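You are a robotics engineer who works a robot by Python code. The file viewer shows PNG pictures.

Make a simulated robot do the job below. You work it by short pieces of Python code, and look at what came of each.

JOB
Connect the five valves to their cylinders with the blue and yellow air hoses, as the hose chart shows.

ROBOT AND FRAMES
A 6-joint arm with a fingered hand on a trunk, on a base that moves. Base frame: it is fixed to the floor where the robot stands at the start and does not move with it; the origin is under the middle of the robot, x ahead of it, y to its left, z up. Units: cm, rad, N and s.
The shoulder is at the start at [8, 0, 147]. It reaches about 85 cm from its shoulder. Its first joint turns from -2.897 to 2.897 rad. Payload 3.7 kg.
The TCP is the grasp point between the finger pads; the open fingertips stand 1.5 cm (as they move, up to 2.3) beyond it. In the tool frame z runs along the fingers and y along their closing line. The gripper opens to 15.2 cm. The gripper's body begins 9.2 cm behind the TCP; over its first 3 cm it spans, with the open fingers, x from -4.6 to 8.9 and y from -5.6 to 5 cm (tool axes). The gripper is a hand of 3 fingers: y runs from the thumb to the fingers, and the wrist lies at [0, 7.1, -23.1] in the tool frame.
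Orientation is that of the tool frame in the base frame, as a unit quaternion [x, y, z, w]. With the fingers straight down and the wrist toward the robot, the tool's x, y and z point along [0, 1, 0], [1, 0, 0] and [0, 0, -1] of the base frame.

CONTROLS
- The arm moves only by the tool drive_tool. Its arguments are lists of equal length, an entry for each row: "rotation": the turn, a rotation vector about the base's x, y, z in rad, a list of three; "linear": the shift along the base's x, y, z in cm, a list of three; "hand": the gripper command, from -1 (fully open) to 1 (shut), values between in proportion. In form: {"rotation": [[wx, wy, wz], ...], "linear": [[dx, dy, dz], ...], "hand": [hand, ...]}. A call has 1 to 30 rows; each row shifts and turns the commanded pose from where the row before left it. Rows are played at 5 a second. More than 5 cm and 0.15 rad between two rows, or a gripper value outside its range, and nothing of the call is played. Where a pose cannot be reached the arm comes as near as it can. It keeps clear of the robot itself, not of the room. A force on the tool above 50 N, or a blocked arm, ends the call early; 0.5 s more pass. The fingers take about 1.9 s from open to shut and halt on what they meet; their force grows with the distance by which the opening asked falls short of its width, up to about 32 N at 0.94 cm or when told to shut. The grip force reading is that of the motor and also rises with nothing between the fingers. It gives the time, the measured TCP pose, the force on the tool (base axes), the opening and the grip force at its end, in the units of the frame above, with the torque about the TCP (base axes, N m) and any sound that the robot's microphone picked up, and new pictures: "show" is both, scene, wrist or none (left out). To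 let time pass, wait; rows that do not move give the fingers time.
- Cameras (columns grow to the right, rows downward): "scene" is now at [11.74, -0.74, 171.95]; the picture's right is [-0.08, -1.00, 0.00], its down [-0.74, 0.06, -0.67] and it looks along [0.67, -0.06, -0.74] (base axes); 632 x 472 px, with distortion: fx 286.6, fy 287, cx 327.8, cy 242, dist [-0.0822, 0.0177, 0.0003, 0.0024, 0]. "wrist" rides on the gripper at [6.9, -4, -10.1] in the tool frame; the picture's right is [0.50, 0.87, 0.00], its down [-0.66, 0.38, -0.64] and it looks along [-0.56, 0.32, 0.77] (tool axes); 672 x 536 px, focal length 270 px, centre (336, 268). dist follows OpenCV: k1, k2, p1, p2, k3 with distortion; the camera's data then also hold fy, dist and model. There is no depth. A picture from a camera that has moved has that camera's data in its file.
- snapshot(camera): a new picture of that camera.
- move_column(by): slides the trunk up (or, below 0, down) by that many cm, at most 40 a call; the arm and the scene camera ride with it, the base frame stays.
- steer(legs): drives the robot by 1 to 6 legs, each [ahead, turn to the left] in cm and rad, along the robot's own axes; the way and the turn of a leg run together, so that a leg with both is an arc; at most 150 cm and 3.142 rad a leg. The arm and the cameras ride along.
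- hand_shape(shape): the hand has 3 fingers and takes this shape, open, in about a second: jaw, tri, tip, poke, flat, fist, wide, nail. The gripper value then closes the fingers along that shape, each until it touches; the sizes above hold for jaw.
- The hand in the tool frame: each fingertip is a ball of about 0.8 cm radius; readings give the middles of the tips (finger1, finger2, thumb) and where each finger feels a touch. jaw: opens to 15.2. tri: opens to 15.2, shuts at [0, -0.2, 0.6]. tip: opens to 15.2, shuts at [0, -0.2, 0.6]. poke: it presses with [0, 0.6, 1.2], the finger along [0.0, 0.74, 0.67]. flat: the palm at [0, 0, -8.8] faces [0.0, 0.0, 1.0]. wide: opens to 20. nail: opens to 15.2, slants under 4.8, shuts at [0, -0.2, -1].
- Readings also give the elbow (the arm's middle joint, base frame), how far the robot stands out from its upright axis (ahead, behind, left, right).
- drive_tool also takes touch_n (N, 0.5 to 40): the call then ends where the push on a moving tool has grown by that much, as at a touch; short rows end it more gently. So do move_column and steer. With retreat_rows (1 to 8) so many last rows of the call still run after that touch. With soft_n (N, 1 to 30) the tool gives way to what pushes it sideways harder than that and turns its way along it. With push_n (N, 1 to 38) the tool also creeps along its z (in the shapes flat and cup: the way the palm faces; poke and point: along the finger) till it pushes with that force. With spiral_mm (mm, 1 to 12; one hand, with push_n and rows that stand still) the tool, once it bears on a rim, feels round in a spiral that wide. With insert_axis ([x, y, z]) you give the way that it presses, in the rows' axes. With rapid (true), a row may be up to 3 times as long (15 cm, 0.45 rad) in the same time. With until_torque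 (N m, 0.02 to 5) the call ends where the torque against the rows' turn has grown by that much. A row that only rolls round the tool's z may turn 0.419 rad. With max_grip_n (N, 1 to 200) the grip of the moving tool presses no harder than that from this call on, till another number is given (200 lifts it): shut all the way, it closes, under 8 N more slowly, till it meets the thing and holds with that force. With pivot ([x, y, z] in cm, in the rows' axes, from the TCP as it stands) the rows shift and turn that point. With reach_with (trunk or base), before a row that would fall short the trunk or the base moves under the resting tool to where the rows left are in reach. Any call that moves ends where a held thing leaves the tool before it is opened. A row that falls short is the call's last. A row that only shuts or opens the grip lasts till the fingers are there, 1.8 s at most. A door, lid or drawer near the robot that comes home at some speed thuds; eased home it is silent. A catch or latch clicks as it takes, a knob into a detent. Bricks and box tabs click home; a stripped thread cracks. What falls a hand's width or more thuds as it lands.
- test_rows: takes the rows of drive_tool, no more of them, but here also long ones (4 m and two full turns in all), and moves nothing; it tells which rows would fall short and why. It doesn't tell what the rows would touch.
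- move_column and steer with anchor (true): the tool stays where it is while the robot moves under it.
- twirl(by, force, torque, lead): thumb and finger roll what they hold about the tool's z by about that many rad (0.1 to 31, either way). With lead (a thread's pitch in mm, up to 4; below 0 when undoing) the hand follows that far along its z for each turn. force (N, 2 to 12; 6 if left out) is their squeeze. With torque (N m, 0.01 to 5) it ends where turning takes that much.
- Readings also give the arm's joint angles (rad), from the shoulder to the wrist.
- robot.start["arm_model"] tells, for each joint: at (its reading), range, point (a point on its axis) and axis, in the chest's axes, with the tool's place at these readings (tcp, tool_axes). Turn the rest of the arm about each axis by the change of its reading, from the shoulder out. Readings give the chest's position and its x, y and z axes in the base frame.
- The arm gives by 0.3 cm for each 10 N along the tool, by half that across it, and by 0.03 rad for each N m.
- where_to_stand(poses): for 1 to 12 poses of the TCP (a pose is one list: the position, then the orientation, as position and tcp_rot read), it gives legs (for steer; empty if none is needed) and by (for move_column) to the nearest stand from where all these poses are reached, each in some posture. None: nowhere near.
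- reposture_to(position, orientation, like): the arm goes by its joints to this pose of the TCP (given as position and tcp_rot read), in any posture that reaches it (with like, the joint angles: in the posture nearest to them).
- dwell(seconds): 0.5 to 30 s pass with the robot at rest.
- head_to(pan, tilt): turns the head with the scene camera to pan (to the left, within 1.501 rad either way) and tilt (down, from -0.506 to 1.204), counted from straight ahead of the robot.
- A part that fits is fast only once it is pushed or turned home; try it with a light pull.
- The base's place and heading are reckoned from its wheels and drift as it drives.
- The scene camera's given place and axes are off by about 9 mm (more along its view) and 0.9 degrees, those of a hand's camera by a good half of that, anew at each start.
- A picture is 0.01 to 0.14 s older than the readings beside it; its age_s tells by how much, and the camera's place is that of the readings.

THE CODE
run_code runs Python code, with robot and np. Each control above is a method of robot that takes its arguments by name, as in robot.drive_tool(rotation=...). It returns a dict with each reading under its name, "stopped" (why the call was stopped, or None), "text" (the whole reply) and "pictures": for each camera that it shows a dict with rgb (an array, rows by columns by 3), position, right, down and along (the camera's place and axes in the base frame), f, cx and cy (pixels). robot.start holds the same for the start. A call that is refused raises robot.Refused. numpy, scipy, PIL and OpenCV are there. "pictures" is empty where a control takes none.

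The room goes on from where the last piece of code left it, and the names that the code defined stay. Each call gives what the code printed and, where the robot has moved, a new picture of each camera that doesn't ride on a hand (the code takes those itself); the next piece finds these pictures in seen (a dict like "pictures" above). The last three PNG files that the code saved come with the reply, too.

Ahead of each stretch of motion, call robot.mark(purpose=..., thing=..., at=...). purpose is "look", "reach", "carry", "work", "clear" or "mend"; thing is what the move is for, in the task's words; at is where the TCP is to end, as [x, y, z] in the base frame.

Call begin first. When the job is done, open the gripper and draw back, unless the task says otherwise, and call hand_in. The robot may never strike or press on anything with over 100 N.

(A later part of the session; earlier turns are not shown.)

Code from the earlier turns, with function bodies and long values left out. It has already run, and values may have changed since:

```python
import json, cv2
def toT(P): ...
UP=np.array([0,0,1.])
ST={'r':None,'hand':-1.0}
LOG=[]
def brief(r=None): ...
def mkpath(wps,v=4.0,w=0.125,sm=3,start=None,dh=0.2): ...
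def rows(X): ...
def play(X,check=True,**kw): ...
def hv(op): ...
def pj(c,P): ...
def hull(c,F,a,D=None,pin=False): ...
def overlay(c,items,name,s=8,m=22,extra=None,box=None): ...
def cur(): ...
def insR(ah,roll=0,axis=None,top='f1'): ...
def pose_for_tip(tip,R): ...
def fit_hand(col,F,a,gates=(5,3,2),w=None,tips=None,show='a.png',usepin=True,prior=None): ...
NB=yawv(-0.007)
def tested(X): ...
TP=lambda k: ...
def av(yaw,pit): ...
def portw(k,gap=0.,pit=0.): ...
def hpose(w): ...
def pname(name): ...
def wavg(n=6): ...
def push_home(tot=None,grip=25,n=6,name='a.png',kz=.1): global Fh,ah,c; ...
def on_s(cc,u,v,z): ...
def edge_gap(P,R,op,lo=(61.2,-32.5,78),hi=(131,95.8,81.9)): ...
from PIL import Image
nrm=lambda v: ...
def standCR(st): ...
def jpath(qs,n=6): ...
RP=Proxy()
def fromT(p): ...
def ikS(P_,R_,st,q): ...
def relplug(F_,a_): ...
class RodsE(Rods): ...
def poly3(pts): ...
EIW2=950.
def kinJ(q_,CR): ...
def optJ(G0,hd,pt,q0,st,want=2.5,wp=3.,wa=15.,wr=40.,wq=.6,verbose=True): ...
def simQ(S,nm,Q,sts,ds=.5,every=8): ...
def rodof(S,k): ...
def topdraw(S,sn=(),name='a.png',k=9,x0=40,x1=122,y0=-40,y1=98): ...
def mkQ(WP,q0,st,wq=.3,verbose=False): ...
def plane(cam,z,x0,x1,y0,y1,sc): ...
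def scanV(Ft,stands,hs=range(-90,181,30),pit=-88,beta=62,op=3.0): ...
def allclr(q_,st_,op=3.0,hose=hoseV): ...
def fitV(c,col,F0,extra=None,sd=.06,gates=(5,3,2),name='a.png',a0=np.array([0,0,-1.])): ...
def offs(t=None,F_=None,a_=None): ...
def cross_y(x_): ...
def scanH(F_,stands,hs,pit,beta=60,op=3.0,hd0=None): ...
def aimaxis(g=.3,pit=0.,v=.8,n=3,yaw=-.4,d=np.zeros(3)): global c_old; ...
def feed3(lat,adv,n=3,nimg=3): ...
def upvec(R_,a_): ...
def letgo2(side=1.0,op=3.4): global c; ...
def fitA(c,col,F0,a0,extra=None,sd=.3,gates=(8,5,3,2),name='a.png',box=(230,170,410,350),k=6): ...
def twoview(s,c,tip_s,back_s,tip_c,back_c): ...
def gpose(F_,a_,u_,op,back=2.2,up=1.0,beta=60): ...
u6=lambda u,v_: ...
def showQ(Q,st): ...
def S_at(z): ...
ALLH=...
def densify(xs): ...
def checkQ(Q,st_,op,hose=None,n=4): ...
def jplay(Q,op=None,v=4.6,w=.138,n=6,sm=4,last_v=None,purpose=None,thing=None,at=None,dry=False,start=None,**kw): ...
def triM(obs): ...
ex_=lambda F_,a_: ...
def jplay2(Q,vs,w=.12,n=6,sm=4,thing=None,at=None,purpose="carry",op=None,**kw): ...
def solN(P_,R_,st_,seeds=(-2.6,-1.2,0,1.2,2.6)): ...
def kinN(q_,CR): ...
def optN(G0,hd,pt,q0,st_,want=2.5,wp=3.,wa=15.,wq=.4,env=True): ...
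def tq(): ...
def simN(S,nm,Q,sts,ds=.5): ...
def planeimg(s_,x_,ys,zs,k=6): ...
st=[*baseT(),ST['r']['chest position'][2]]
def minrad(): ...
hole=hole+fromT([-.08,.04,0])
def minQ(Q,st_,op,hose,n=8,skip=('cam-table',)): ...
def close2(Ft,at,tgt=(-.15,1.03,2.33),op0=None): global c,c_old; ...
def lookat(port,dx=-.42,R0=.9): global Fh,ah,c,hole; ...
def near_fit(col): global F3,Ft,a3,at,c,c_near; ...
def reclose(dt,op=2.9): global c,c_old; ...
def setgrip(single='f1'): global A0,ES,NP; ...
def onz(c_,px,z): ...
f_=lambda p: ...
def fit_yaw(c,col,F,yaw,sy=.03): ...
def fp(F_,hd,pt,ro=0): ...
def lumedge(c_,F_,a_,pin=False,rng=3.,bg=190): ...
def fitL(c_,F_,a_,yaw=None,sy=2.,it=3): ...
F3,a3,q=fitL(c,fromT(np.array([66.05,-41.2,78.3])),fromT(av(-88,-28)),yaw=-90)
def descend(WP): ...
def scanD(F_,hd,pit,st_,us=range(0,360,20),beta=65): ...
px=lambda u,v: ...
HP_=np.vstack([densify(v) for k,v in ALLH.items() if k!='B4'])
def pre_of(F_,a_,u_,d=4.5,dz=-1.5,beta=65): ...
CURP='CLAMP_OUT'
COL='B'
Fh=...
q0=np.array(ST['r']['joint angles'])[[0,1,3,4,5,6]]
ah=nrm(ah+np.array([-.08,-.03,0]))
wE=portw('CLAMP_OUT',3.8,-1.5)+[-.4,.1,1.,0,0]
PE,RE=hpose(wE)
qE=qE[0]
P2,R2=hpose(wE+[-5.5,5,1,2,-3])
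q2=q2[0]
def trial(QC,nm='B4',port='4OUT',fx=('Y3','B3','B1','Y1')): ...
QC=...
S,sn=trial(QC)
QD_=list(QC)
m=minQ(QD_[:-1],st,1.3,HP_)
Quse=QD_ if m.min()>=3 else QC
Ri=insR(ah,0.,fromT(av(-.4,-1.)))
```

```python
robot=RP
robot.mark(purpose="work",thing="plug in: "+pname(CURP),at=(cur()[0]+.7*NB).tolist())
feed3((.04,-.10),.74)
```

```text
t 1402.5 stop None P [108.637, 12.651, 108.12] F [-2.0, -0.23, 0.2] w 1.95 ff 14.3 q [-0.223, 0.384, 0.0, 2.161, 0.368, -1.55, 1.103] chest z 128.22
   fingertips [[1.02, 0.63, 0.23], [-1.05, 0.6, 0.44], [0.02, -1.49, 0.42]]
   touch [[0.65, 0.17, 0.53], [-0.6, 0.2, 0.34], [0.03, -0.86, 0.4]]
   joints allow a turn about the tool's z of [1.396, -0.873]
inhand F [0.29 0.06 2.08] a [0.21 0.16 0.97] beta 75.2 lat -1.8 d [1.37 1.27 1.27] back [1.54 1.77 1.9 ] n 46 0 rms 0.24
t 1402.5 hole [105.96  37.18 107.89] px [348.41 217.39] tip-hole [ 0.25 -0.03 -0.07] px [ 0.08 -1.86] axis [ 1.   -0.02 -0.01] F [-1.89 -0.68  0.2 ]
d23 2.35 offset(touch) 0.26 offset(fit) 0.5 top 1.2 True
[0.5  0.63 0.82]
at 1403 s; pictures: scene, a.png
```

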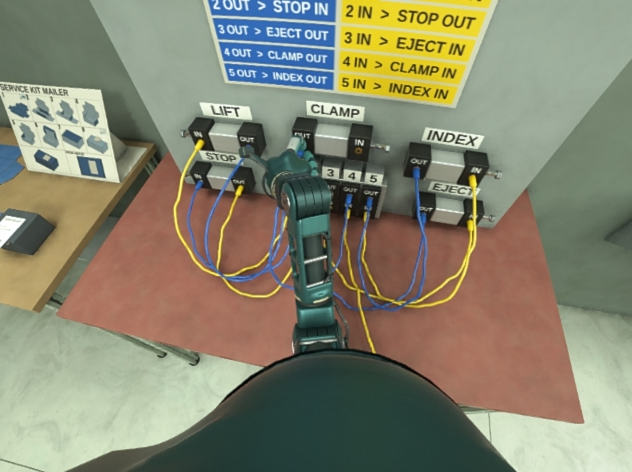

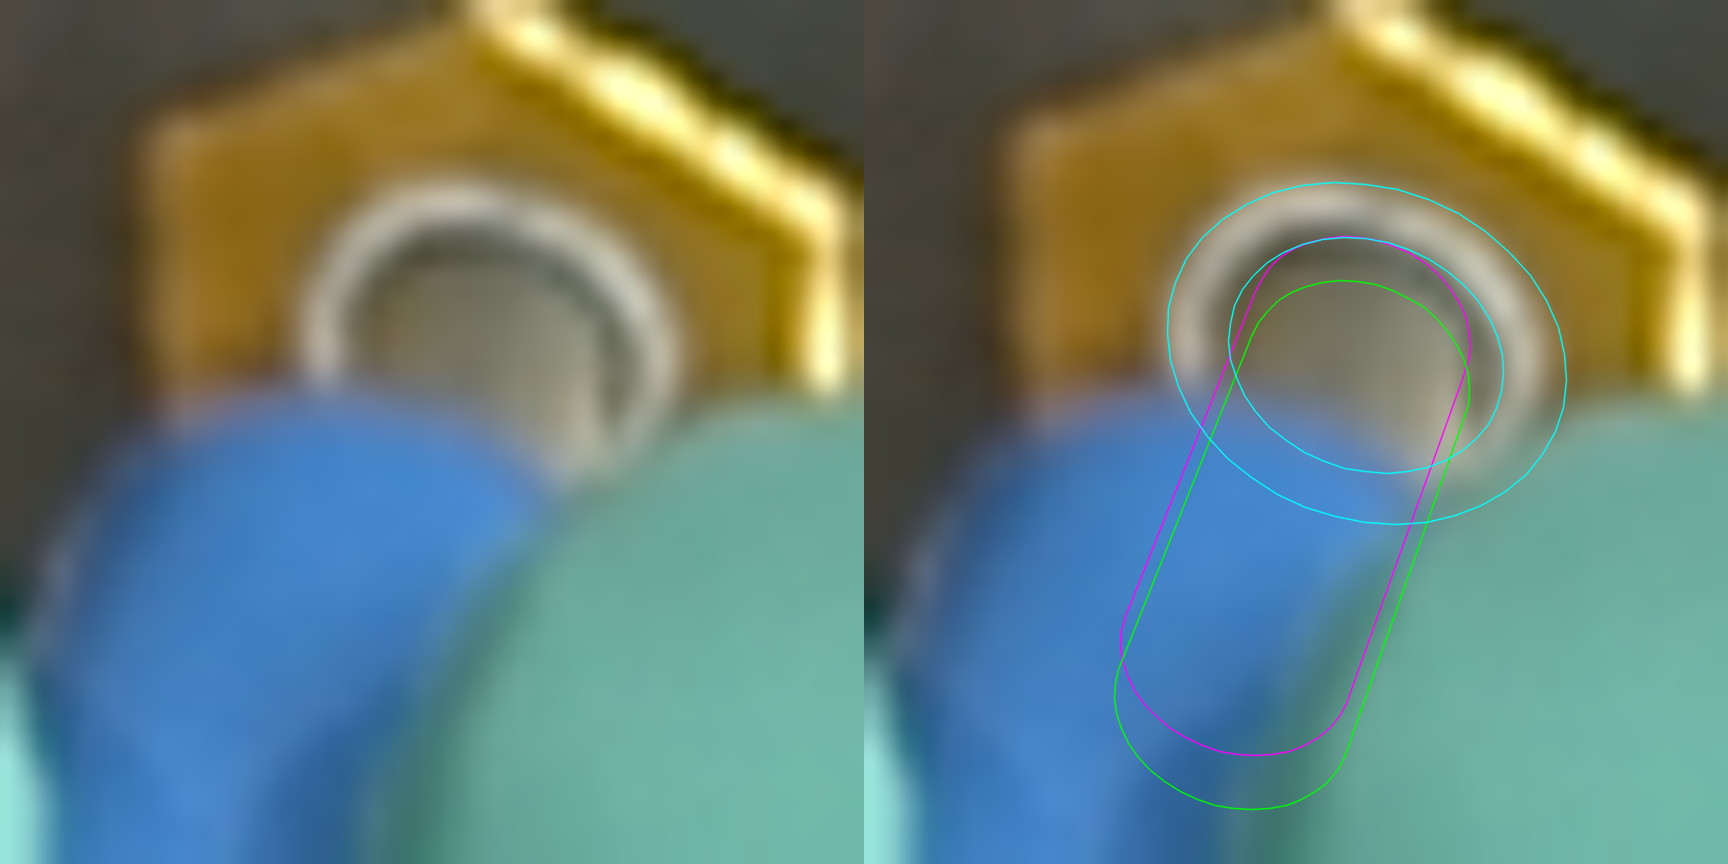

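```python
robot=RP
push_home(tot=1.95,grip=24,kz=.03)
```

```text
travel 1.95
t 1404.8 stop None P [109.96, 12.419, 108.23] F [-13.64, 2.81, -0.2] w 2.03 ff 23.9 q [-0.211, 0.417, 0.0, 2.103, 0.38, -1.532, 1.087] chest z 128.09
   mean force [-13.27, 1.97, -0.8]
   fingertips [[0.93, 0.56, 0.31], [-1.04, 0.5, 0.3], [-0.03, -1.38, 0.42]]
   touch [[0.58, 0.19, 0.49], [-0.6, 0.19, 0.2], [0.02, -0.9, 0.39]]
   joints allow a turn about the tool's z of [1.396, -4.363]
   heard snap
inhand F [0.19 0.06 1.96] a [0.17 0.16 0.97] beta 77.0 lat -3.3 d [1.25 1.18 1.17] back [1.41 1.75 1.77] n 43 0 rms 0.25
tip-hole [ 1.37 -0.05  0.01] axis [ 1.   -0.04 -0.04] F [-13.37  -1.11  -0.8 ] HEARD snap
t 1406.5 stop None P [109.699, 12.506, 108.2] F [8.62, -1.58, 2.3] w 1.97 ff 24.2 q [-0.218, 0.403, 0.0, 2.129, 0.372, -1.538, 1.094] chest z 128.12
   mean force [7.27, -0.7, 2.98]
   fingertips [[0.93, 0.56, 0.31], [-1.04, 0.5, 0.3], [-0.03, -1.38, 0.42]]
   touch [[0.55, 0.22, 0.57], [-0.6, 0.25, 0.35], [0.01, -0.84, 0.36]]
   joints allow a turn about the tool's z of [1.396, -4.363]
pull [7.24 0.98 2.98] moved [-0.18  0.04 -0.12]
at 1407 s; pictures: scene, a.png
```

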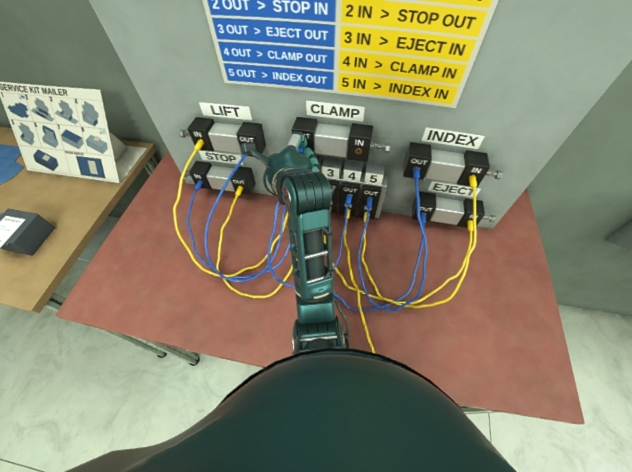

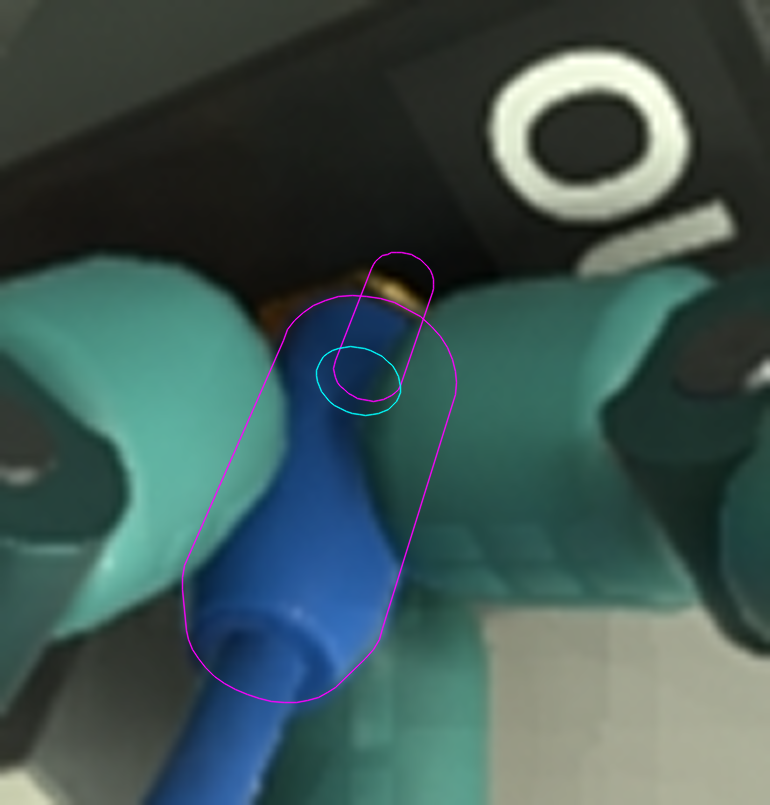

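```python
robot=RP
letgo2(0.2,3.1); brief()
x=rodof(S,'B4'); S.clamp('B4R',TP('CLAMP_OUT')-np.array([.5,0,0]),np.array([1.,0,0]))
for i in range(30): S.step()
ALLH['B4']=rodof(S,'B4')
sc_=robot.snapshot(camera='scene')['pictures']['scene']; b=sc_['rgb'].astype(int); m=((b[...,0]+b[...,1])/2-b[...,2]>70)&(b[...,1]>130); pts=[]
for y in (316,324,332,340,348):
    xs=np.where(m[y,350:385])[0]
    if len(xs): pts.append(on_s(sc_,xs.mean()+350,y,82.4)); print(y,xs.mean()+350,pts[-1].round(1))
print(ALLH['Yb'][[0,4,8,12,14,16,18,20,22,25]].round(1))
for F_ in ((54,4,60.5),(54,7,59.5)):
    scanD(F_,195,-81,st,us=range(190,280,10),beta=63)
    scanD(F_,195,-81,list(st[:3])+[133],us=range(190,280,10),beta=63)
for l in LOG:
    if 1160<l['time']<1204: print(l['time'],toT(np.array(l['position'])).round(1),np.round(l['joint angles'],2)[[0,1,3,4,5,6]],l['grip_width'])
```

```text
t 1409.5 stop None P [107.028, 13.279, 110.37] F [0.89, 0.51, -0.1] w 2.98 ff 0.1 q [-0.25, 0.414, 0.0, 2.248, 0.347, -1.66, 1.159] chest z 128.1
   fingertips [[2.02, 1.24, 0.58], [-1.99, 1.09, 0.55], [0.03, -2.27, 0.59]]
   joints allow a turn about the tool's z of [1.571, -0.524]
316 362.5 [75.8 18.  82.4]
324 364.5 [73.9 17.2 82.4]
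332 367.0 [72.1 16.4 82.4]
340 369.0 [70.3 15.7 82.4]
348 372.5 [68.5 14.7 82.4]
[[105.9  25.2  86.1]
 [ 94.8  23.1  84.6]
 [ 84.3  18.7  83. ]
 [ 74.2  13.3  82.8]
 [ 69.1  10.6  83. ]
 [ 64.1   7.9  82.9]
 [ 59.7   5.5  80.4]
 [ 57.3   4.3  75.3]
 [ 56.1   3.6  69.8]
 [ 55.    2.9  61.3]]
(54, 4, 60.5) 128.22
    (200, [2.08, -0.31, 1.58, 0.9, -1.39, 1.7], 7.8, 6.63)
    (210, [2.02, -0.24, 1.53, 0.86, -1.49, 1.66], 8.4, 6.26)
    (220, [1.95, -0.18, 1.48, 0.81, -1.59, 1.62], 8.5, 5.77)
    (230, [1.88, -0.12, 1.42, 0.77, -1.67, 1.57], 7.6, 5.18)
    (240, [1.8, -0.06, 1.36, 0.72, -1.75, 1.52], 6.5, 4.53)
    (250, [1.73, -0.01, 1.29, 0.67, -1.82, 1.45], 5.2, 3.84)
    (260, [1.65, 0.05, 1.22, 0.62, -1.88, 1.38], 3.8, 3.16)
    (270, [1.58, 0.09, 1.15, 0.56, -1.93, 1.31], 2.4, 2.52)
(54, 4, 60.5) 133
    (190, [2.13, -0.29, 1.35, 1.01, -1.16, 1.56], 9.5, 6.87)
    (200, [2.08, -0.23, 1.31, 0.94, -1.27, 1.54], 9.5, 6.63)
    (210, [2.02, -0.17, 1.26, 0.88, -1.36, 1.51], 9.1, 6.26)
    (220, [1.95, -0.1, 1.2, 0.82, -1.45, 1.47], 8.5, 5.77)
    (230, [1.88, -0.04, 1.13, 0.77, -1.52, 1.43], 7.6, 5.18)
    (240, [1.8, 0.02, 1.05, 0.71, -1.58, 1.37], 6.5, 4.53)
    (250, [1.73, 0.09, 0.97, 0.65, -1.63, 1.31], 5.2, 3.84)
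    (260, [1.65, 0.15, 0.87, 0.59, -1.67, 1.24], 3.8, 3.16)
    (270, [1.58, 0.21, 0.76, 0.52, -1.7, 1.17], 2.3, 2.52)
(54, 7, 59.5) 128.22
    (210, [2.08, -0.3, 1.54, 0.84, -1.5, 1.58], 7.6, 6.68)
    (220, [2.0, -0.24, 1.49, 0.8, -1.58, 1.55], 8.3, 6.22)
    (230, [1.91, -0.19, 1.44, 0.76, -1.66, 1.52], 7.6, 5.66)
    (240, [1.83, -0.13, 1.39, 0.71, -1.73, 1.47], 6.5, 5.05)
    (250, [1.74, -0.08, 1.33, 0.66, -1.8, 1.42], 5.2, 4.42)
    (260, [1.66, -0.03, 1.27, 0.61, -1.85, 1.36], 3.9, 3.8)
    (270, [1.57, 0.01, 1.2, 0.56, -1.9, 1.3], 2.6, 2.59)
(54, 7, 59.5) 133
    (200, [2.17, -0.28, 1.3, 0.92, -1.3, 1.44], 9.5, 7.04)
    (210, [2.08, -0.22, 1.26, 0.86, -1.37, 1.43], 9.1, 6.68)
    (220, [2.0, -0.16, 1.21, 0.81, -1.44, 1.41], 8.5, 6.22)
    (230, [1.91, -0.1, 1.15, 0.75, -1.51, 1.37], 7.6, 5.66)
    (240, [1.83, -0.04, 1.09, 0.7, -1.57, 1.33], 6.5, 5.05)
    (250, [1.74, 0.01, 1.01, 0.64, -1.62, 1.28], 5.2, 4.42)
    (260, [1.66, 0.07, 0.93, 0.59, -1.66, 1.23], 3.9, 3.8)
    (270, [1.57, 0.13, 0.84, 0.53, -1.69, 1.17], 2.7, 2.59)
1162.1 [ 57.5  68.8 113.4] [-0.86  0.5   2.2   0.1  -1.88 -0.29] 3.1
1164.4 [ 79.9  68.7 113.6] [-0.86  0.5   2.2   0.1  -1.88 -0.29] 3.1
1165.3 [ 79.3  68.5 113.6] [-0.86  0.5   2.2   0.1  -1.88 -0.29] 14.65
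1170.4 [ 89.5 -12.3 114.8] [ 0.7   0.54  2.34  0.26 -1.86  1.36] 5.19
1175.1 [ 48.7 -15.4  72.2] [ 1.77  0.12  1.63  0.48 -1.38  2.32] 5.19
1176.8 [ 53.3 -14.1  71.6] [ 1.61  0.07  1.67  0.38 -1.3   2.45] 3.28
1178.4 [ 53.2 -14.4  72. ] [ 1.61  0.08  1.67  0.38 -1.31  2.45] 2.11
1183.1 [ 56.9 -19.7 121.1] [ 0.84  0.48  2.32 -1.02 -1.64  1.49] 2.1
1187.1 [ 74.  -20.3 159.1] [ 0.83  1.37  2.14 -0.31 -1.84  0.65] 2.11
1190.8 [ 52.3 -21.5 138.1] [ 1.05  0.8   2.48 -0.91 -1.78  0.48] 2.05
1198.7 [ 85.8  -3.9 114.4] [ 0.73 -0.1   2.49  0.46 -1.02  0.43] 2.05
1203.0 [98.6 25.3 87.7] [ 0.14 -0.05  1.87  0.77 -1.08  0.42] 1.82
at 1410 s; pictures: scene, c.png
```

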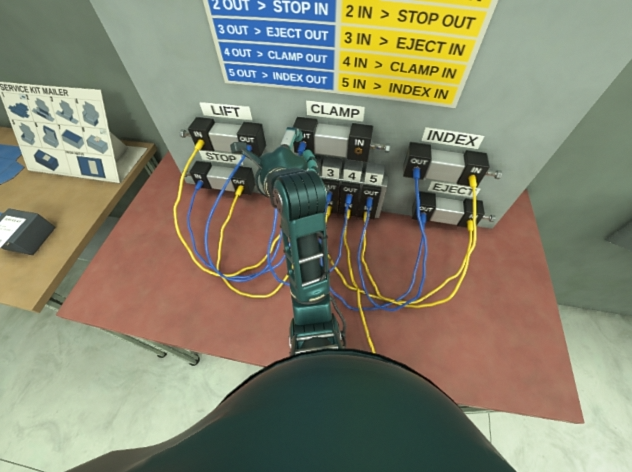

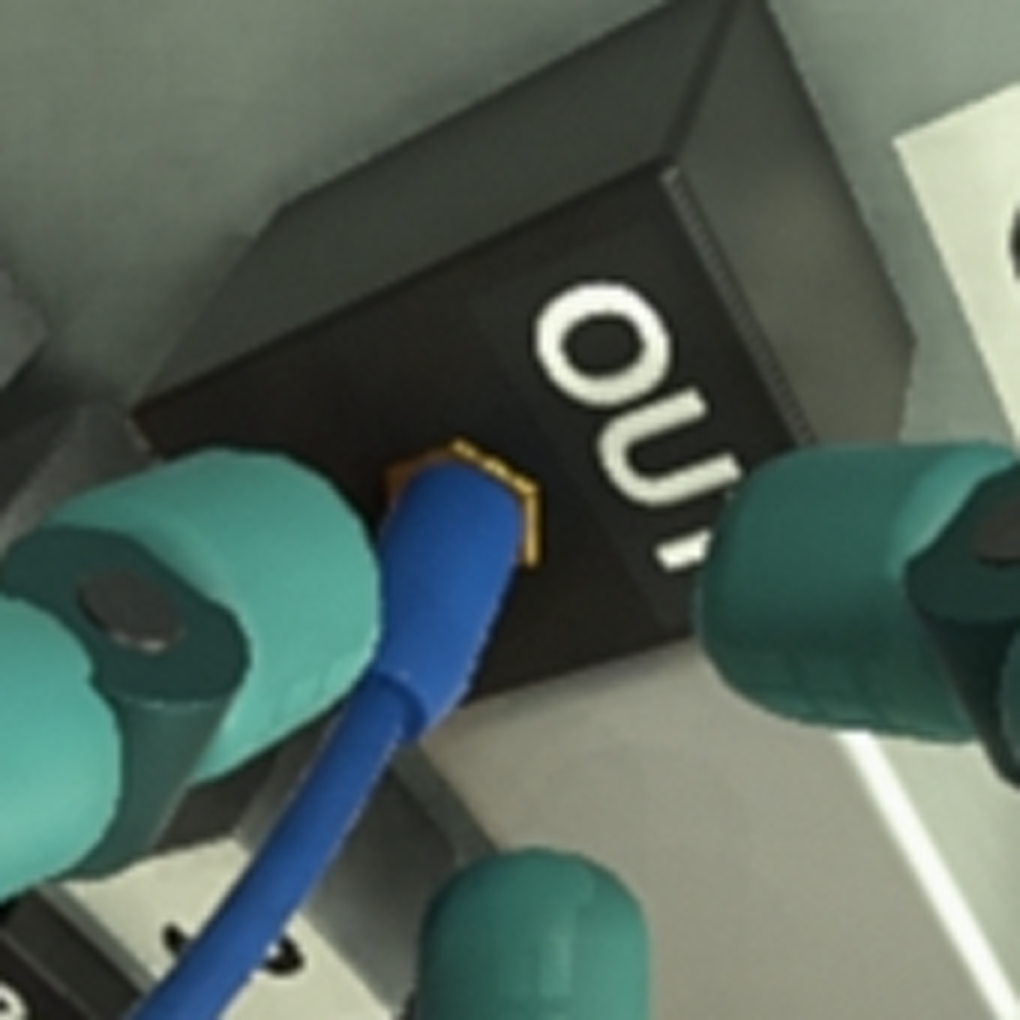

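```python
robot=RP
pp=[TP('4IN')+[-.5,0,0],TP('4IN')+[-5,0,-.2],np.array([90,23,83.2]),np.array([76.6,18,82.9]),np.array([69.3,14.7,82.3]),np.array([62.5,11.5,82.3]),np.array([58,9.4,79.8]),np.array([55.5,8.2,73]),np.array([53.5,7.2,59])]
Sy=RodsE({'Yb':poly3([p.tolist() for p in pp])},fixed=(),eiw=EIW2); Sy.clamp('YbL',TP('4IN')-np.array([.5,0,0]),np.array([1.,0,0]))
for i in range(40): Sy.step()
print(Sy.pose('YbR')); ALLH['Yb']=rodof(Sy,'Yb')
HALL=np.vstack([densify(v) for v in ALLH.values()]); HP_=np.vstack([densify(v) for k,v in ALLH.items() if k!='Yb'])
Fd=np.array([53.7,7.3,59.2]); ad=av(205,-81); ug=fromT(av(232,0))
Pg,Rg,Pp_=pre_of(Fd,ad,232,d=5.5,dz=-1.,beta=63); qg=ikS(Pg,Rg,st,np.array([1.9,-.18,1.43,.75,-1.68,1.5]))[0]; qp_=ikS(Pp_,Rg,st,qg)[0]; print(qg,qp_)
q0=np.array(ST['r']['joint angles'])[[0,1,3,4,5,6]]; P,R=cur()
qa=ikS(P+3.5*UP-3.5*NB,R,st,q0)[0]
QR=[q0,qa,np.array([0.1,.58,2.48,.15,-1.88,1.3]),np.array([.75,.42,2.42,.25,-1.9,1.4]),np.array([1.42,.15,2.25,.4,-1.8,1.5]),np.array([2.0,.02,1.75,.58,-1.8,1.5]),qp_]
checkQ(QR,st,3.1,HALL); print(minQ(QR[1:-1],st,3.1,HALL))
ps=jpath(QR+[qg],6); X=mkpath([(P_,R_,hv(4.8) if i>20 else None,4.) for i,(P_,R_) in enumerate(ps)],w=.13,sm=4)
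rw=rows(X[::2]); 
try:
    r_=robot.test_rows(**rw); print(r_['text'][:600])
except Exception as e: print('refused',e)
Fh_,ah_=Fh.copy(),ah.copy(); Fh=np.array([.3,.14,2.1]); ah=nrm(np.array([.2,.17,.96]))
wE=portw('CLAMP_IN',3.8,-1.5)+[-.4,0,1.,0,0]; PE,RE=hpose(wE); qE=ikS(PE,RE,st,np.array([.27,.22,2.34,.86,-1.65,.79]))[0]
QY=[qg]
for G_,hd_,pt_,qs_ in (((53,-7,74),-85,-40,[1.9,-.1,1.85,.8,-1.5,1.]),((60,-15,93),-70,0,[1.55,-.15,2.3,.6,-1.3,.7]),((77,-12,108),-42,8,[1.1,.1,2.45,.7,-1.5,.6]),((93,14,113),-8,0,[.6,.35,2.48,.9,-1.75,.7])):
    QY.append(optJ(np.array(G_,float),hd_,pt_,np.array(qs_),st,wr=150,wq=1.5))
QY.append(qE); Sy,sn=trial(QY,'Yb','4IN',('B1','Y1','B2','Y2','B4')); topdraw(Sy,sn)
```

```text
(array([54.86,  9.14, 59.66]), array([-0.11, -0.04, -0.99]))
[ 1.93 -0.19  1.44  0.74 -1.68  1.46] [ 2.01 -0.03  1.23  0.71 -1.69  1.38]
[-0.29  0.46  2.42  0.33 -1.86  1.24] [ 98.  38. 114.] [-3. -3.] -1 armT,handT,hand-hose,arm-hose,env [12.4 27.   2.7 13.9  1.3] hand-cyl
[ 0.1   0.58  2.48  0.15 -1.88  1.3 ] [ 99.  14. 121.] [-37.   5.] 4 armT,handT,hand-hose,arm-hose,env [13.6 31.1  7.5 14.1  3.8] hand-cyl
[ 0.75  0.42  2.42  0.25 -1.9   1.4 ] [ 85. -12. 110.] [-71. -11.] 1 armT,handT,hand-hose,arm-hose,env [12.3 25.9  9.3 11.   6.5] hand-cyl
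[ 1.42  0.15  2.25  0.4  -1.8   1.5 ] [ 59. -21.  92.] [-108.  -34.] -2 armT,handT,hand-hose,arm-hose,env [10.   8.7 12.5  9.7 10. ] arm-table
[ 2.    0.02  1.75  0.58 -1.8   1.5 ] [43. -9. 72.] [-155.  -69.] -25 armT,handT,hand-hose,arm-hose,env [10.8  5.8 19.9 11.1 -1.3] cam-table
[ 2.01 -0.03  1.23  0.71 -1.69  1.38] [51.  3. 60.] [103. -80.] -130 armT,handT,hand-hose,arm-hose,env [ 10.4   7.6   5.6  10.5 -15.3] cam-table
[3.8 6. ]
every row is in reach
fingertips at the last pose, as now bent (base frame): [[49.1, -6.5, 59.7], [50.6, -3.0, 60.9], [53.0, -6.1, 60.6]]
[ 1.93 -0.28  1.98  0.78 -1.72  0.75] [53.1 -7.4 73.9] [-87. -44.] 10
[ 1.59 -0.28  2.41  0.59 -1.53  0.38] [ 60.4 -15.3  93. ] [-73.  -3.] -17
[ 1.32  0.07  2.48  0.95 -1.73  0.55] [ 77.3 -12.3 107.7] [-44.  10.] -8
[ 0.63  0.29  2.48  1.15 -1.82  1.03] [ 93.7  13.8 112.5] [-5.  4.] 8
1 [53. -7. 74.] [-87. -44.] load [-72. -38. -34. 143. 153.] tail [105.8  25.3  86. ] [0. 0.]
2 [ 60. -15.  93.] [-73.  -3.] load [ -38.   44.  -52.  186. -214.] tail [105.8  25.3  86. ] [0. 0.]
3 [ 77. -12. 108.] [-44.  10.] load [ -55.   48.  -81.  281. -212.] tail [105.8  25.3  86. ] [0. 0.]
4 [ 94.  14. 113.] [-5.  4.] load [ -49.   42.  -76.  273. -182.] tail [105.8  25.3  86. ] [0. 0.]
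5 [ 99.  24. 109.] [-0. -1.] load [-13.  -7. -41. 203.  54.] tail [105.8  25.3  86. ] [0. 0.]
[ 1.93 -0.28  1.98  0.78 -1.72  0.75] [53. -7. 74.] [-87. -44.] 10 armT,handT,hand-hose,arm-hose,env [  8.1   1.6  22.3  25.6 -10.2] cam-table
[ 1.59 -0.28  2.41  0.59 -1.53  0.38] [ 60. -15.  93.] [-73.  -3.] -17 armT,handT,hand-hose,arm-hose,env [10.1  1.4 16.8 25.   5.6] cam-table
[ 1.32  0.07  2.48  0.95 -1.73  0.55] [ 77. -12. 108.] [-44.  10.] -8 armT,handT,hand-hose,arm-hose,env [ 9.8 11.6 13.5 24.   9.8] arm-table
[ 0.63  0.29  2.48  1.15 -1.82  1.03] [ 94.  14. 113.] [-5.  4.] 8 armT,handT,hand-hose,arm-hose,env [ 9.3 23.9  8.1 15.5  8.1] hand-cyl
[ 0.21  0.31  2.37  0.77 -1.81  1.  ] [ 99.  24. 109.] [-0. -1.] 0 armT,handT,hand-hose,arm-hose,env [10.4 24.8  7.3 14.8  2.4] hand-cyl
[1.4 7.9]
at 1410 s; pictures: scene, a.png
```

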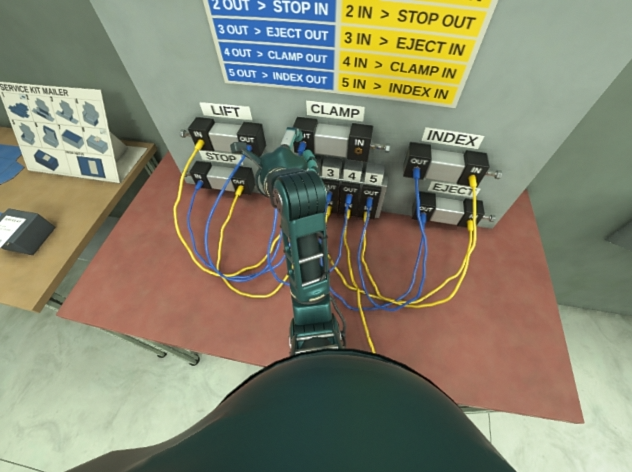

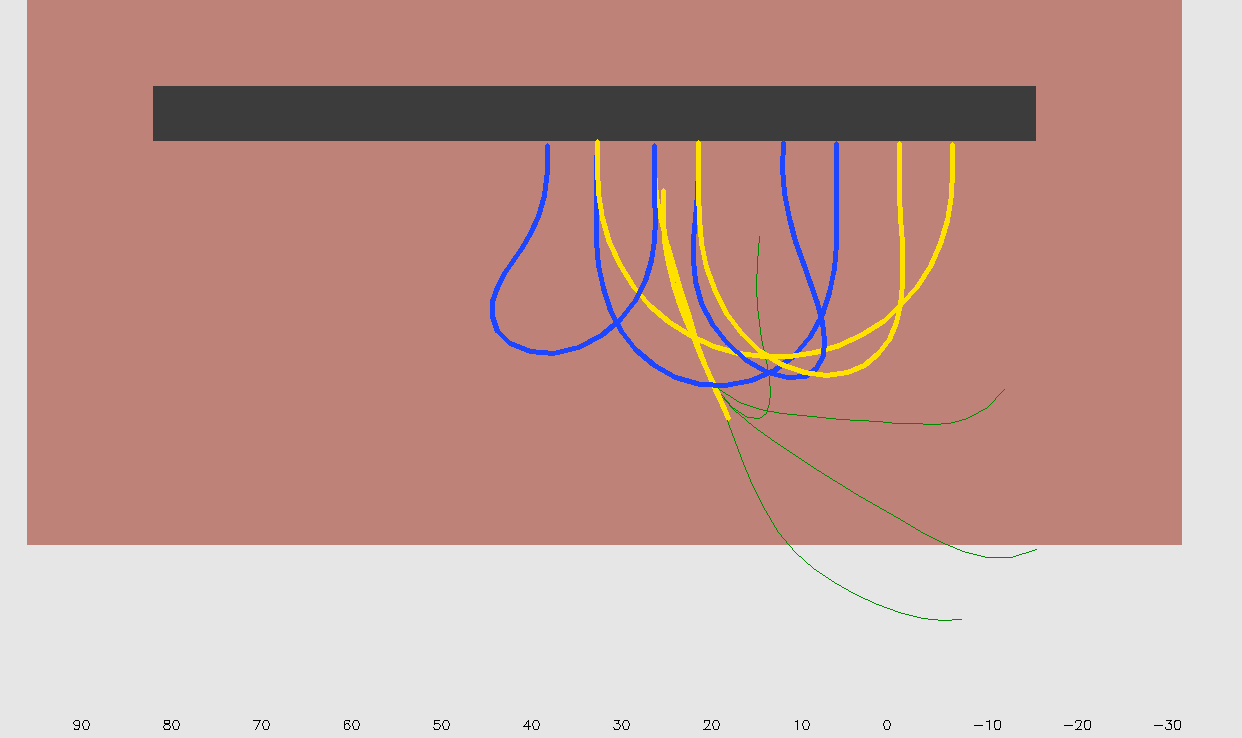

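```python
robot=RP
CURP='CLAMP_IN'; COL='Y'
Fd=np.array([53.5,8.2,59.4]); ad=av(205,-81)
Pg,Rg,Pp_=pre_of(Fd,ad,232,d=5.5,dz=-1.,beta=63); qg=ikS(Pg,Rg,st,qg)[0]; qp_=ikS(Pp_,Rg,st,qg)[0]; print(qg,qp_)
QR[-1]=qp_; m=minQ(QR[1:],st,3.1,HALL); print(m); assert m.min()>=3
ps=jpath(QR,6); W=[(P_,R_,None if i<20 else hv(3.0+(4.8-3.0)*min(1,(i-19)/10)),[1.6,3.4,4.,4.,3.6,2.4][i//6]) for i,(P_,R_) in enumerate(ps)]
X=tested(mkpath(W,w=.13,sm=4)); robot.mark(purpose="reach",thing="the free end of the yellow hose from valve 4",at=Pg.tolist())
r=play(X,max_grip_n=14); brief(); c=wavg(4); c_pre=c
overlay(c,[(fromT(Fd),fromT(ad))],'a.png',4,box=(200,130,470,380))
Image.fromarray(c['rgb']).resize((1008,804),Image.LANCZOS).save('b.png')
sc_=robot.snapshot(camera='scene')['pictures']['scene']; Image.fromarray(sc_['rgb'][110:370,230:490]).resize((1040,1040),Image.LANCZOS).save('c.png')
```

```text
[ 1.95 -0.22  1.47  0.74 -1.7   1.44] [ 2.03 -0.05  1.27  0.7  -1.72  1.37]
[3.8 5. ]
t 1420.0 stop None P [49.912, -7.834, 60.49] F [0.8, 0.31, 0.1] w 4.65 ff 0.0 q [2.014, -0.061, 0.0, 1.283, 0.703, -1.705, 1.375] chest z 128.1
   fingertips [[2.68, 1.59, 0.58], [-2.81, 1.54, 0.57], [0.05, -3.31, 0.63]]
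   joints allow a turn about the tool's z of [1.396, -0.698]
at 1420 s; pictures: scene, a.png, b.png, c.png
```

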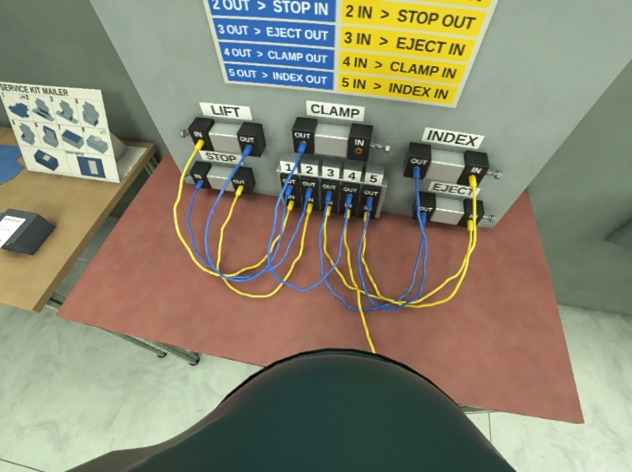

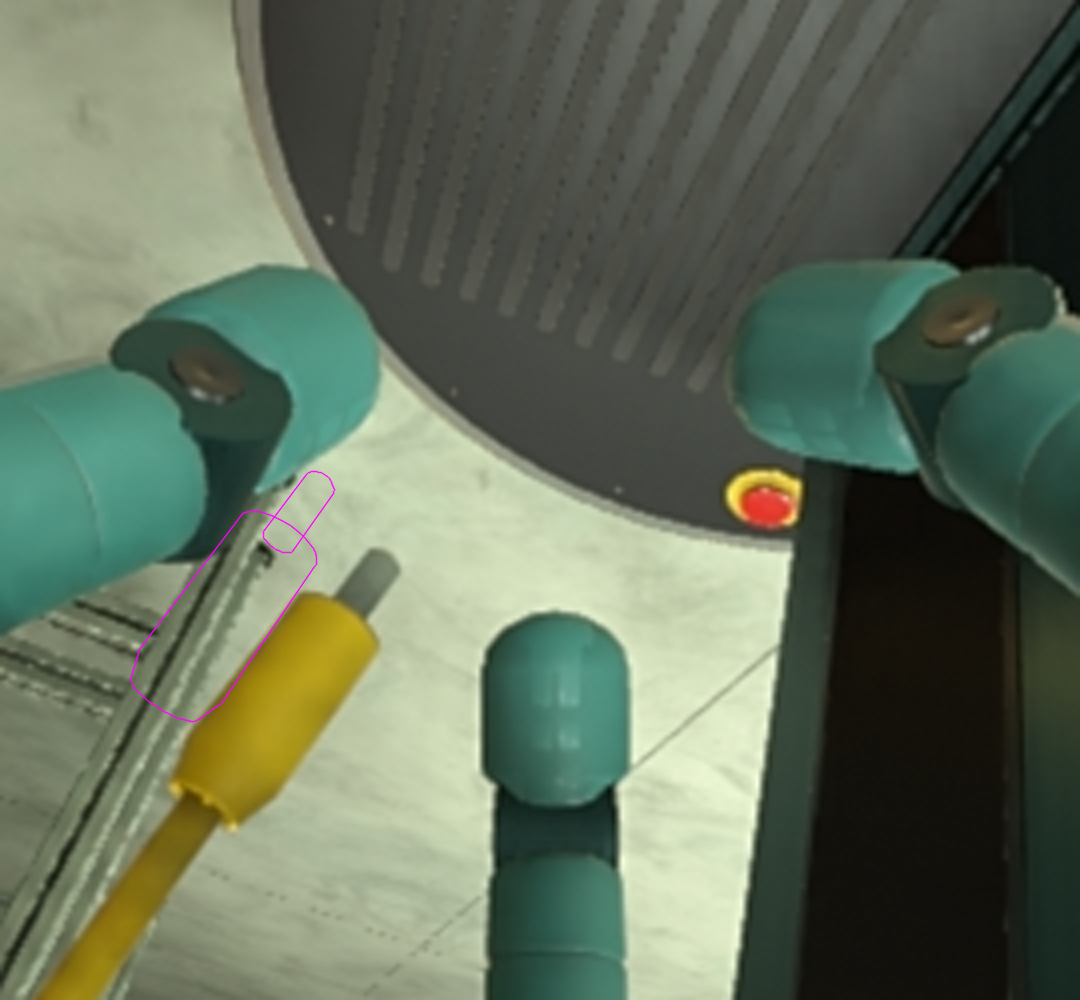

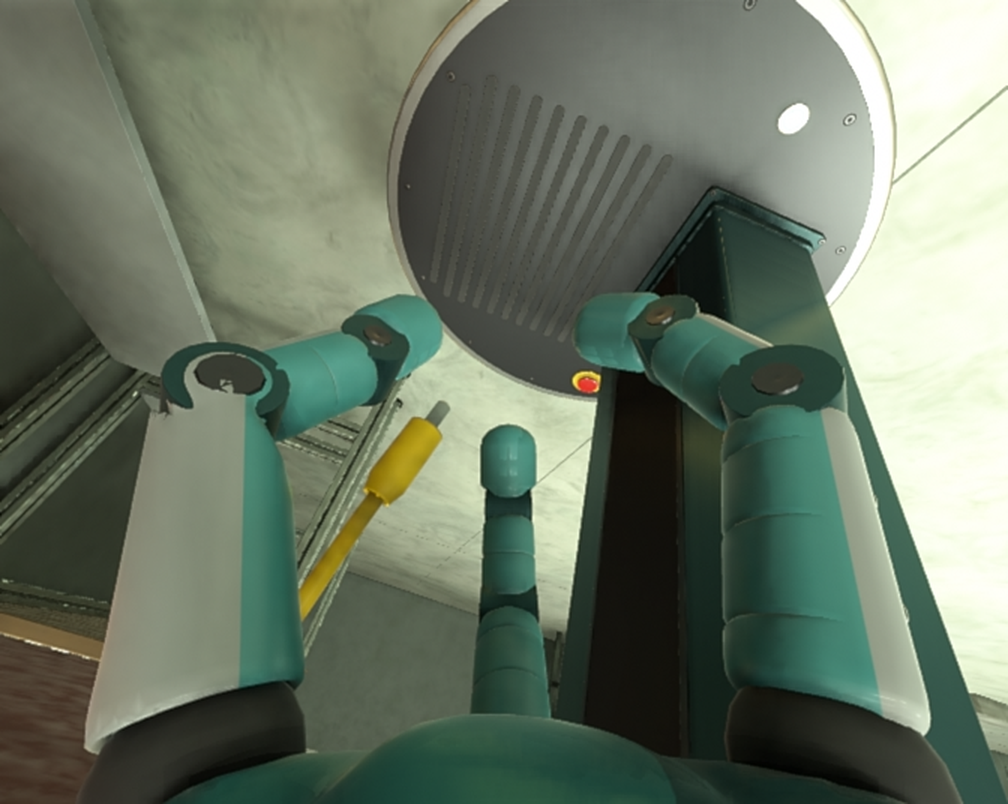

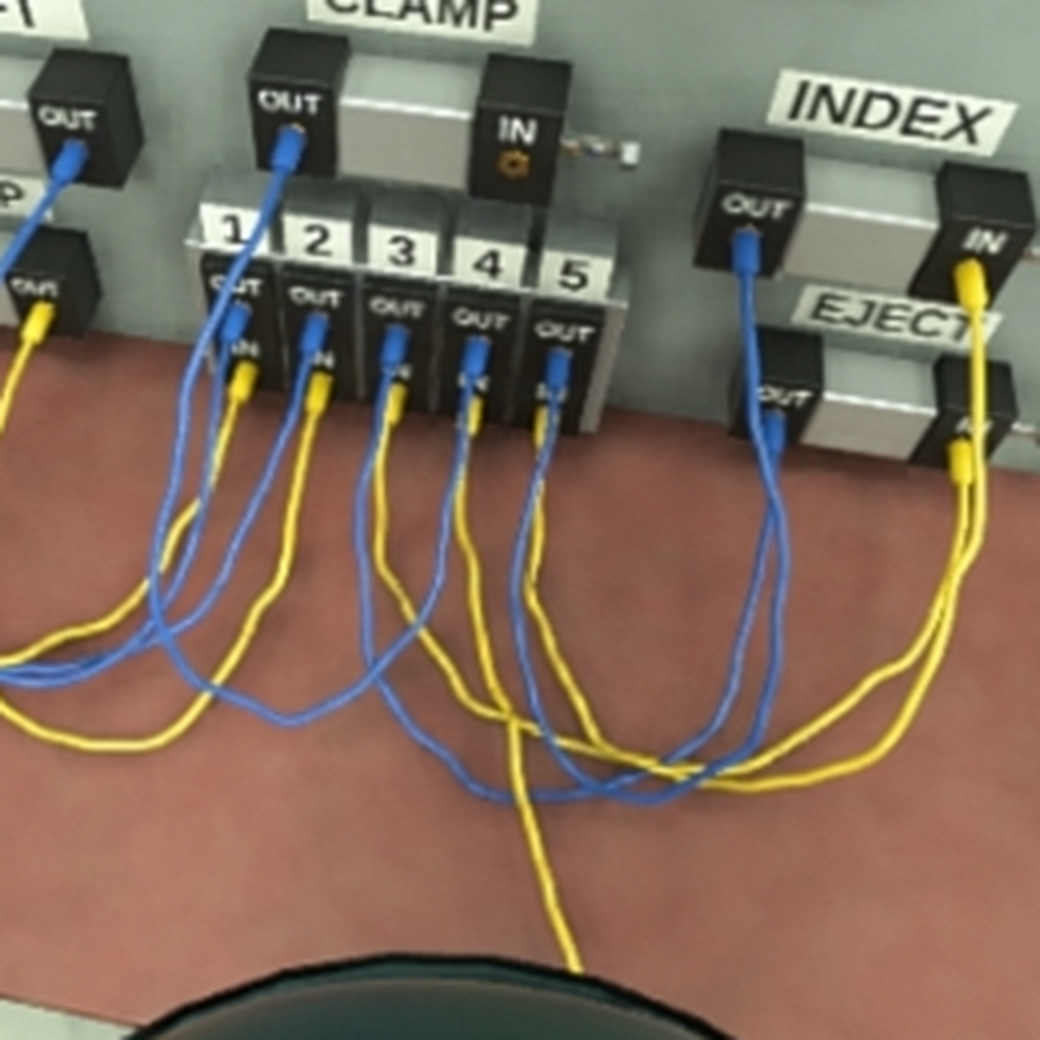

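```python
robot=RP
F0_=fromT(Fd); dep=(F0_-c['position'])@c['along']; F0_=c['position']+(F0_+dep/270*(14.5*np.array(c['right'])+21*np.array(c['down']))-c['position'])*.95
F2,a2=fitA(c,'Y',toT(F0_),ad,sd=.12,gates=(8,5,3,2,2),box=(220,245,330,355),k=9)
tip_c=pj(c,F2+1.3*a2)[0]; bk_c=pj(c,F2-2.86*a2)[0]; relplug(F2,a2)
Pg,Rg=gpose(F2,a2,ug,3.3,back=2.15,up=1.2,beta=62); print(ikS(Pg,Rg,st,qp_),edge_gap(Pg,Rg,3.3),toT(Pg-cur()[0]))
```

```text
[52.2   8.09 60.37] [-0.21 -0.18 -0.96] [-140.  -74.] 145 40
left -1.31 up -2.8 back -0.68 beta 55.8 skew 0.4
(array([ 1.98, -0.3 ,  1.62,  0.69, -1.67,  1.39]), np.float64(0.0), 'cam-table', np.float64(-12.3)) (np.float64(5.85), 27) [2.2  4.64 1.98]
at 1420 s; pictures: a.png
```

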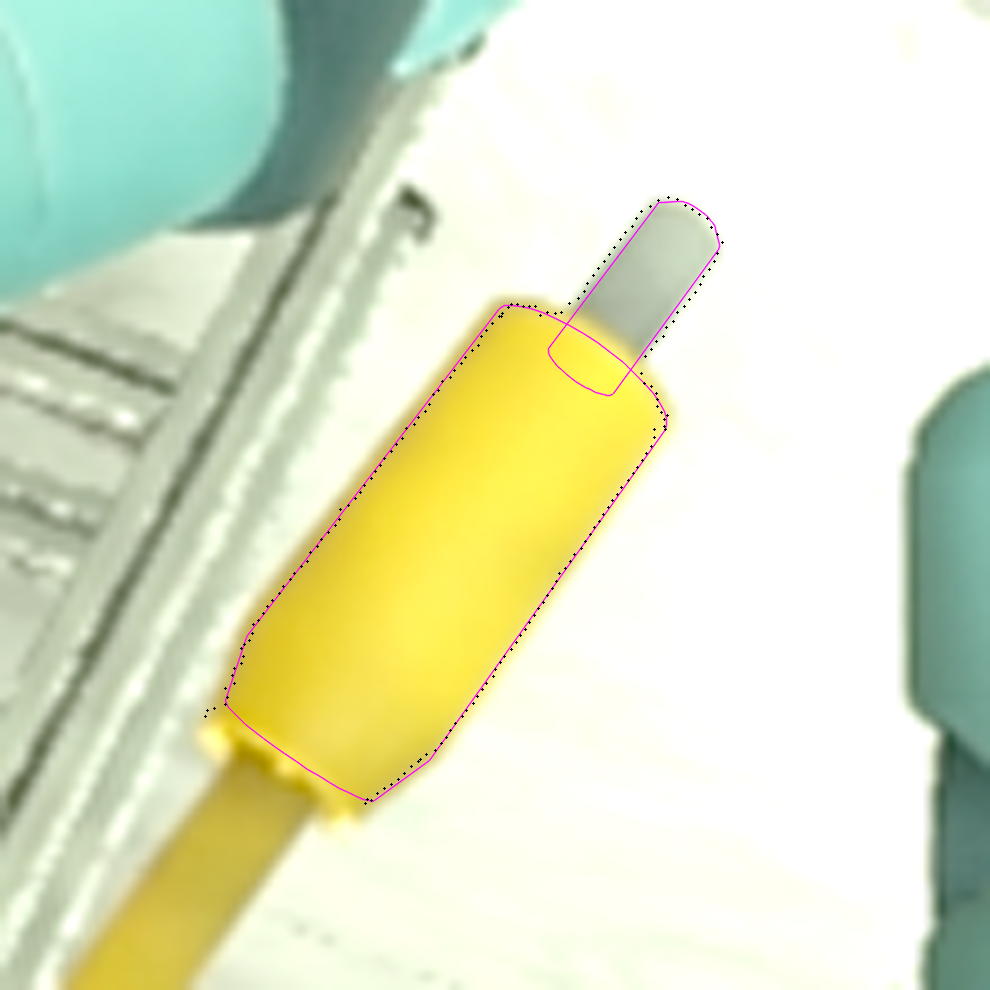

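```python
robot=RP
ug=fromT(av(242,0))
Pg,Rg=gpose(F2,a2,ug,3.3,back=2.1,up=1.1,beta=60); uu=upvec(Rg,a2); o=ikS(Pg,Rg,st,qp_); print(o,edge_gap(Pg,Rg,3.3)); assert o[0][1]>-.29
robot.mark(purpose="reach",thing="the free end of the yellow hose from valve 4",at=Pg.tolist())
X=tested(mkpath([(Pg+3.2*uu,Rg,None,1.2),(Pg+.6*uu,Rg,hv(4.2),1.),(Pg,Rg,hv(3.3),.7)],sm=2,w=.07)); r=play(X); brief()
near_fit('Y')
```

```text
(array([ 1.87, -0.23,  1.54,  0.65, -1.76,  1.39]), np.float64(0.0), 'cam-table', np.float64(-13.1)) (np.float64(5.41), 27)
t 1422.0 stop None P [52.979, -4.001, 62.28] F [-0.21, 0.4, -0.7] w 3.42 ff 0.1 q [1.866, -0.225, 0.0, 1.541, 0.651, -1.754, 1.401] chest z 128.1
   fingertips [[1.88, 1.07, 0.49], [-1.83, 1.06, 0.51], [0.0, -2.37, 0.48]]
   joints allow a turn about the tool's z of [1.396, -0.524]
[52.56  8.51 60.2 ] [-0.14 -0.2  -0.97] [-125.  -76.] 157 18
left -0.16 up 0.35 back 2.04 beta 60.6 skew 4.5
[52.04  8.85 58.36] [0.15, 0.15]
[52.88  9.27 62.87] [0.03, 0.03]
length 4.61
left -0.49 up 0.05 back 2.12 beta 62.9 skew 2.0
at 1422 s; pictures: scene, a.png
```

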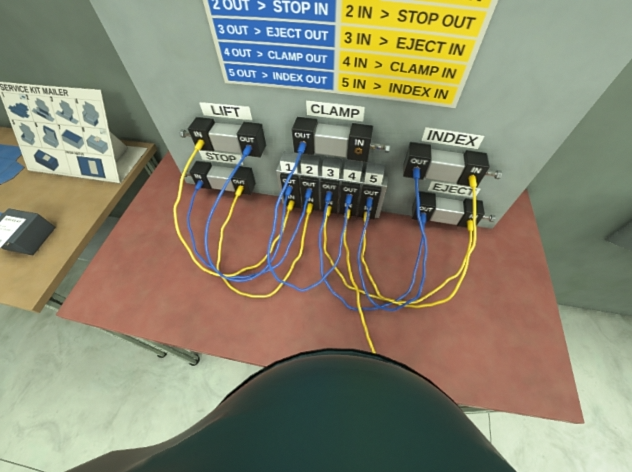

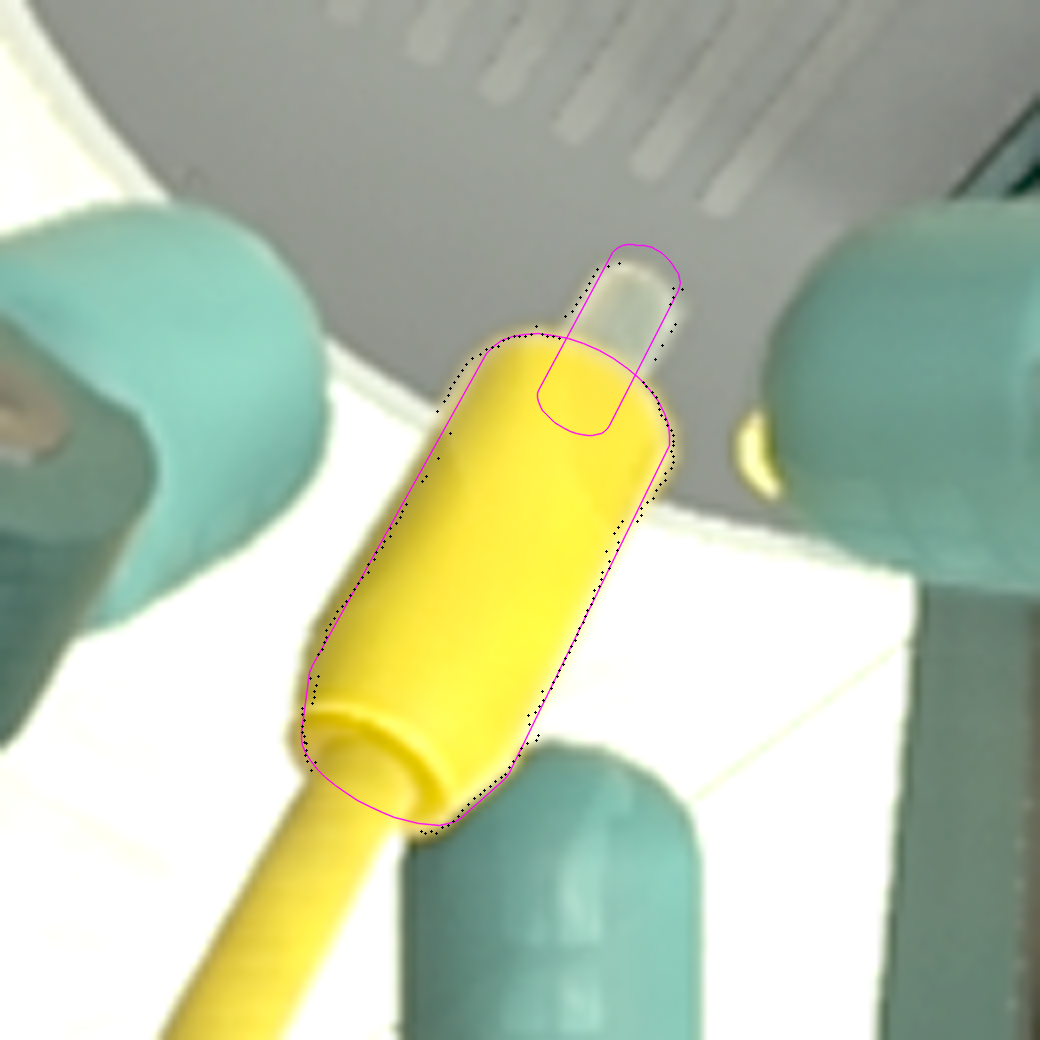

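```python
robot=RP
def lumedge(c_,F_,a_,pin=False,rng=3.4,bg=None):
    H=hull(c_,F_,a_,pin=pin)[1] if pin else hull(c_,F_,a_)[1]; V=H.points[H.vertices]; V=np.r_[V,V[:1]]; s_=np.r_[0,np.cumsum(np.linalg.norm(np.diff(V,axis=0),axis=1))]
    f=lambda t:np.c_[np.interp(t%s_[-1],s_,V[:,0]),np.interp(t%s_[-1],s_,V[:,1])]; t=np.arange(0,s_[-1],1.1); pts=f(t); d=f(t+.7)-f(t-.7); ns=np.c_[d[:,1],-d[:,0]]/np.linalg.norm(d,axis=1)[:,None]; ns*=np.sign(((pts-V.mean(0))*ns).sum(1))[:,None]
    ts=np.arange(-rng,rng+.01,.2); Pp=(pts[:,None]+ts[None,:,None]*ns[:,None]).astype(np.float32)
    g=cv2.remap(c_['rgb'].astype(np.float32),Pp[...,0],Pp[...,1],cv2.INTER_CUBIC); out=[]
    for i in range(len(pts)):
        o_=g[i,-4:].mean(0); i_=g[i,2:8].mean(0)
        if np.linalg.norm(o_-i_)<35: continue
        if not pin and (i_[0]-i_[2]<40 or o_[0]-o_[2]>35): continue
        w=(g[i]-i_)@(o_-i_)/((o_-i_)@(o_-i_)); j=np.where(w<.5)[0][-1]
        if 3<j<len(ts)-4: out.append(pts[i]+ns[i]*(ts[j]+.2*(.5-w[j])/(w[j+1]-w[j])))
    return np.array(out).reshape(-1,2)
Fp,ap,qp1=fitL(c_pre,F2,a2,it=4); relplug(Fp,ap); overlay(c_pre,[(Fp,ap,qp1)],'b.png',9,box=(220,245,330,355))
F4,a4,q=fitL(c,F3,a3,it=4); relplug(F4,a4); overlay(c,[(F4,a4,q)],'a.png',8,box=(270,180,400,310))
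Image.fromarray(c['rgb']).resize((1008,804),Image.LANCZOS).save('c.png')
```

```text
[  52.2     7.46   60.72 -169.44  -78.22    0.2 ] 118 34 rms 0.42
left 0.14 up 1.74 back 1.59 beta 67.2 skew -2.9
[  52.75    8.1    60.71 -160.06  -78.54    0.03] 129 27 rms 0.62
left 0.3 up 0.89 back 1.5 beta 66.1 skew -1.4
at 1422 s; pictures: b.png, a.png, c.png
```

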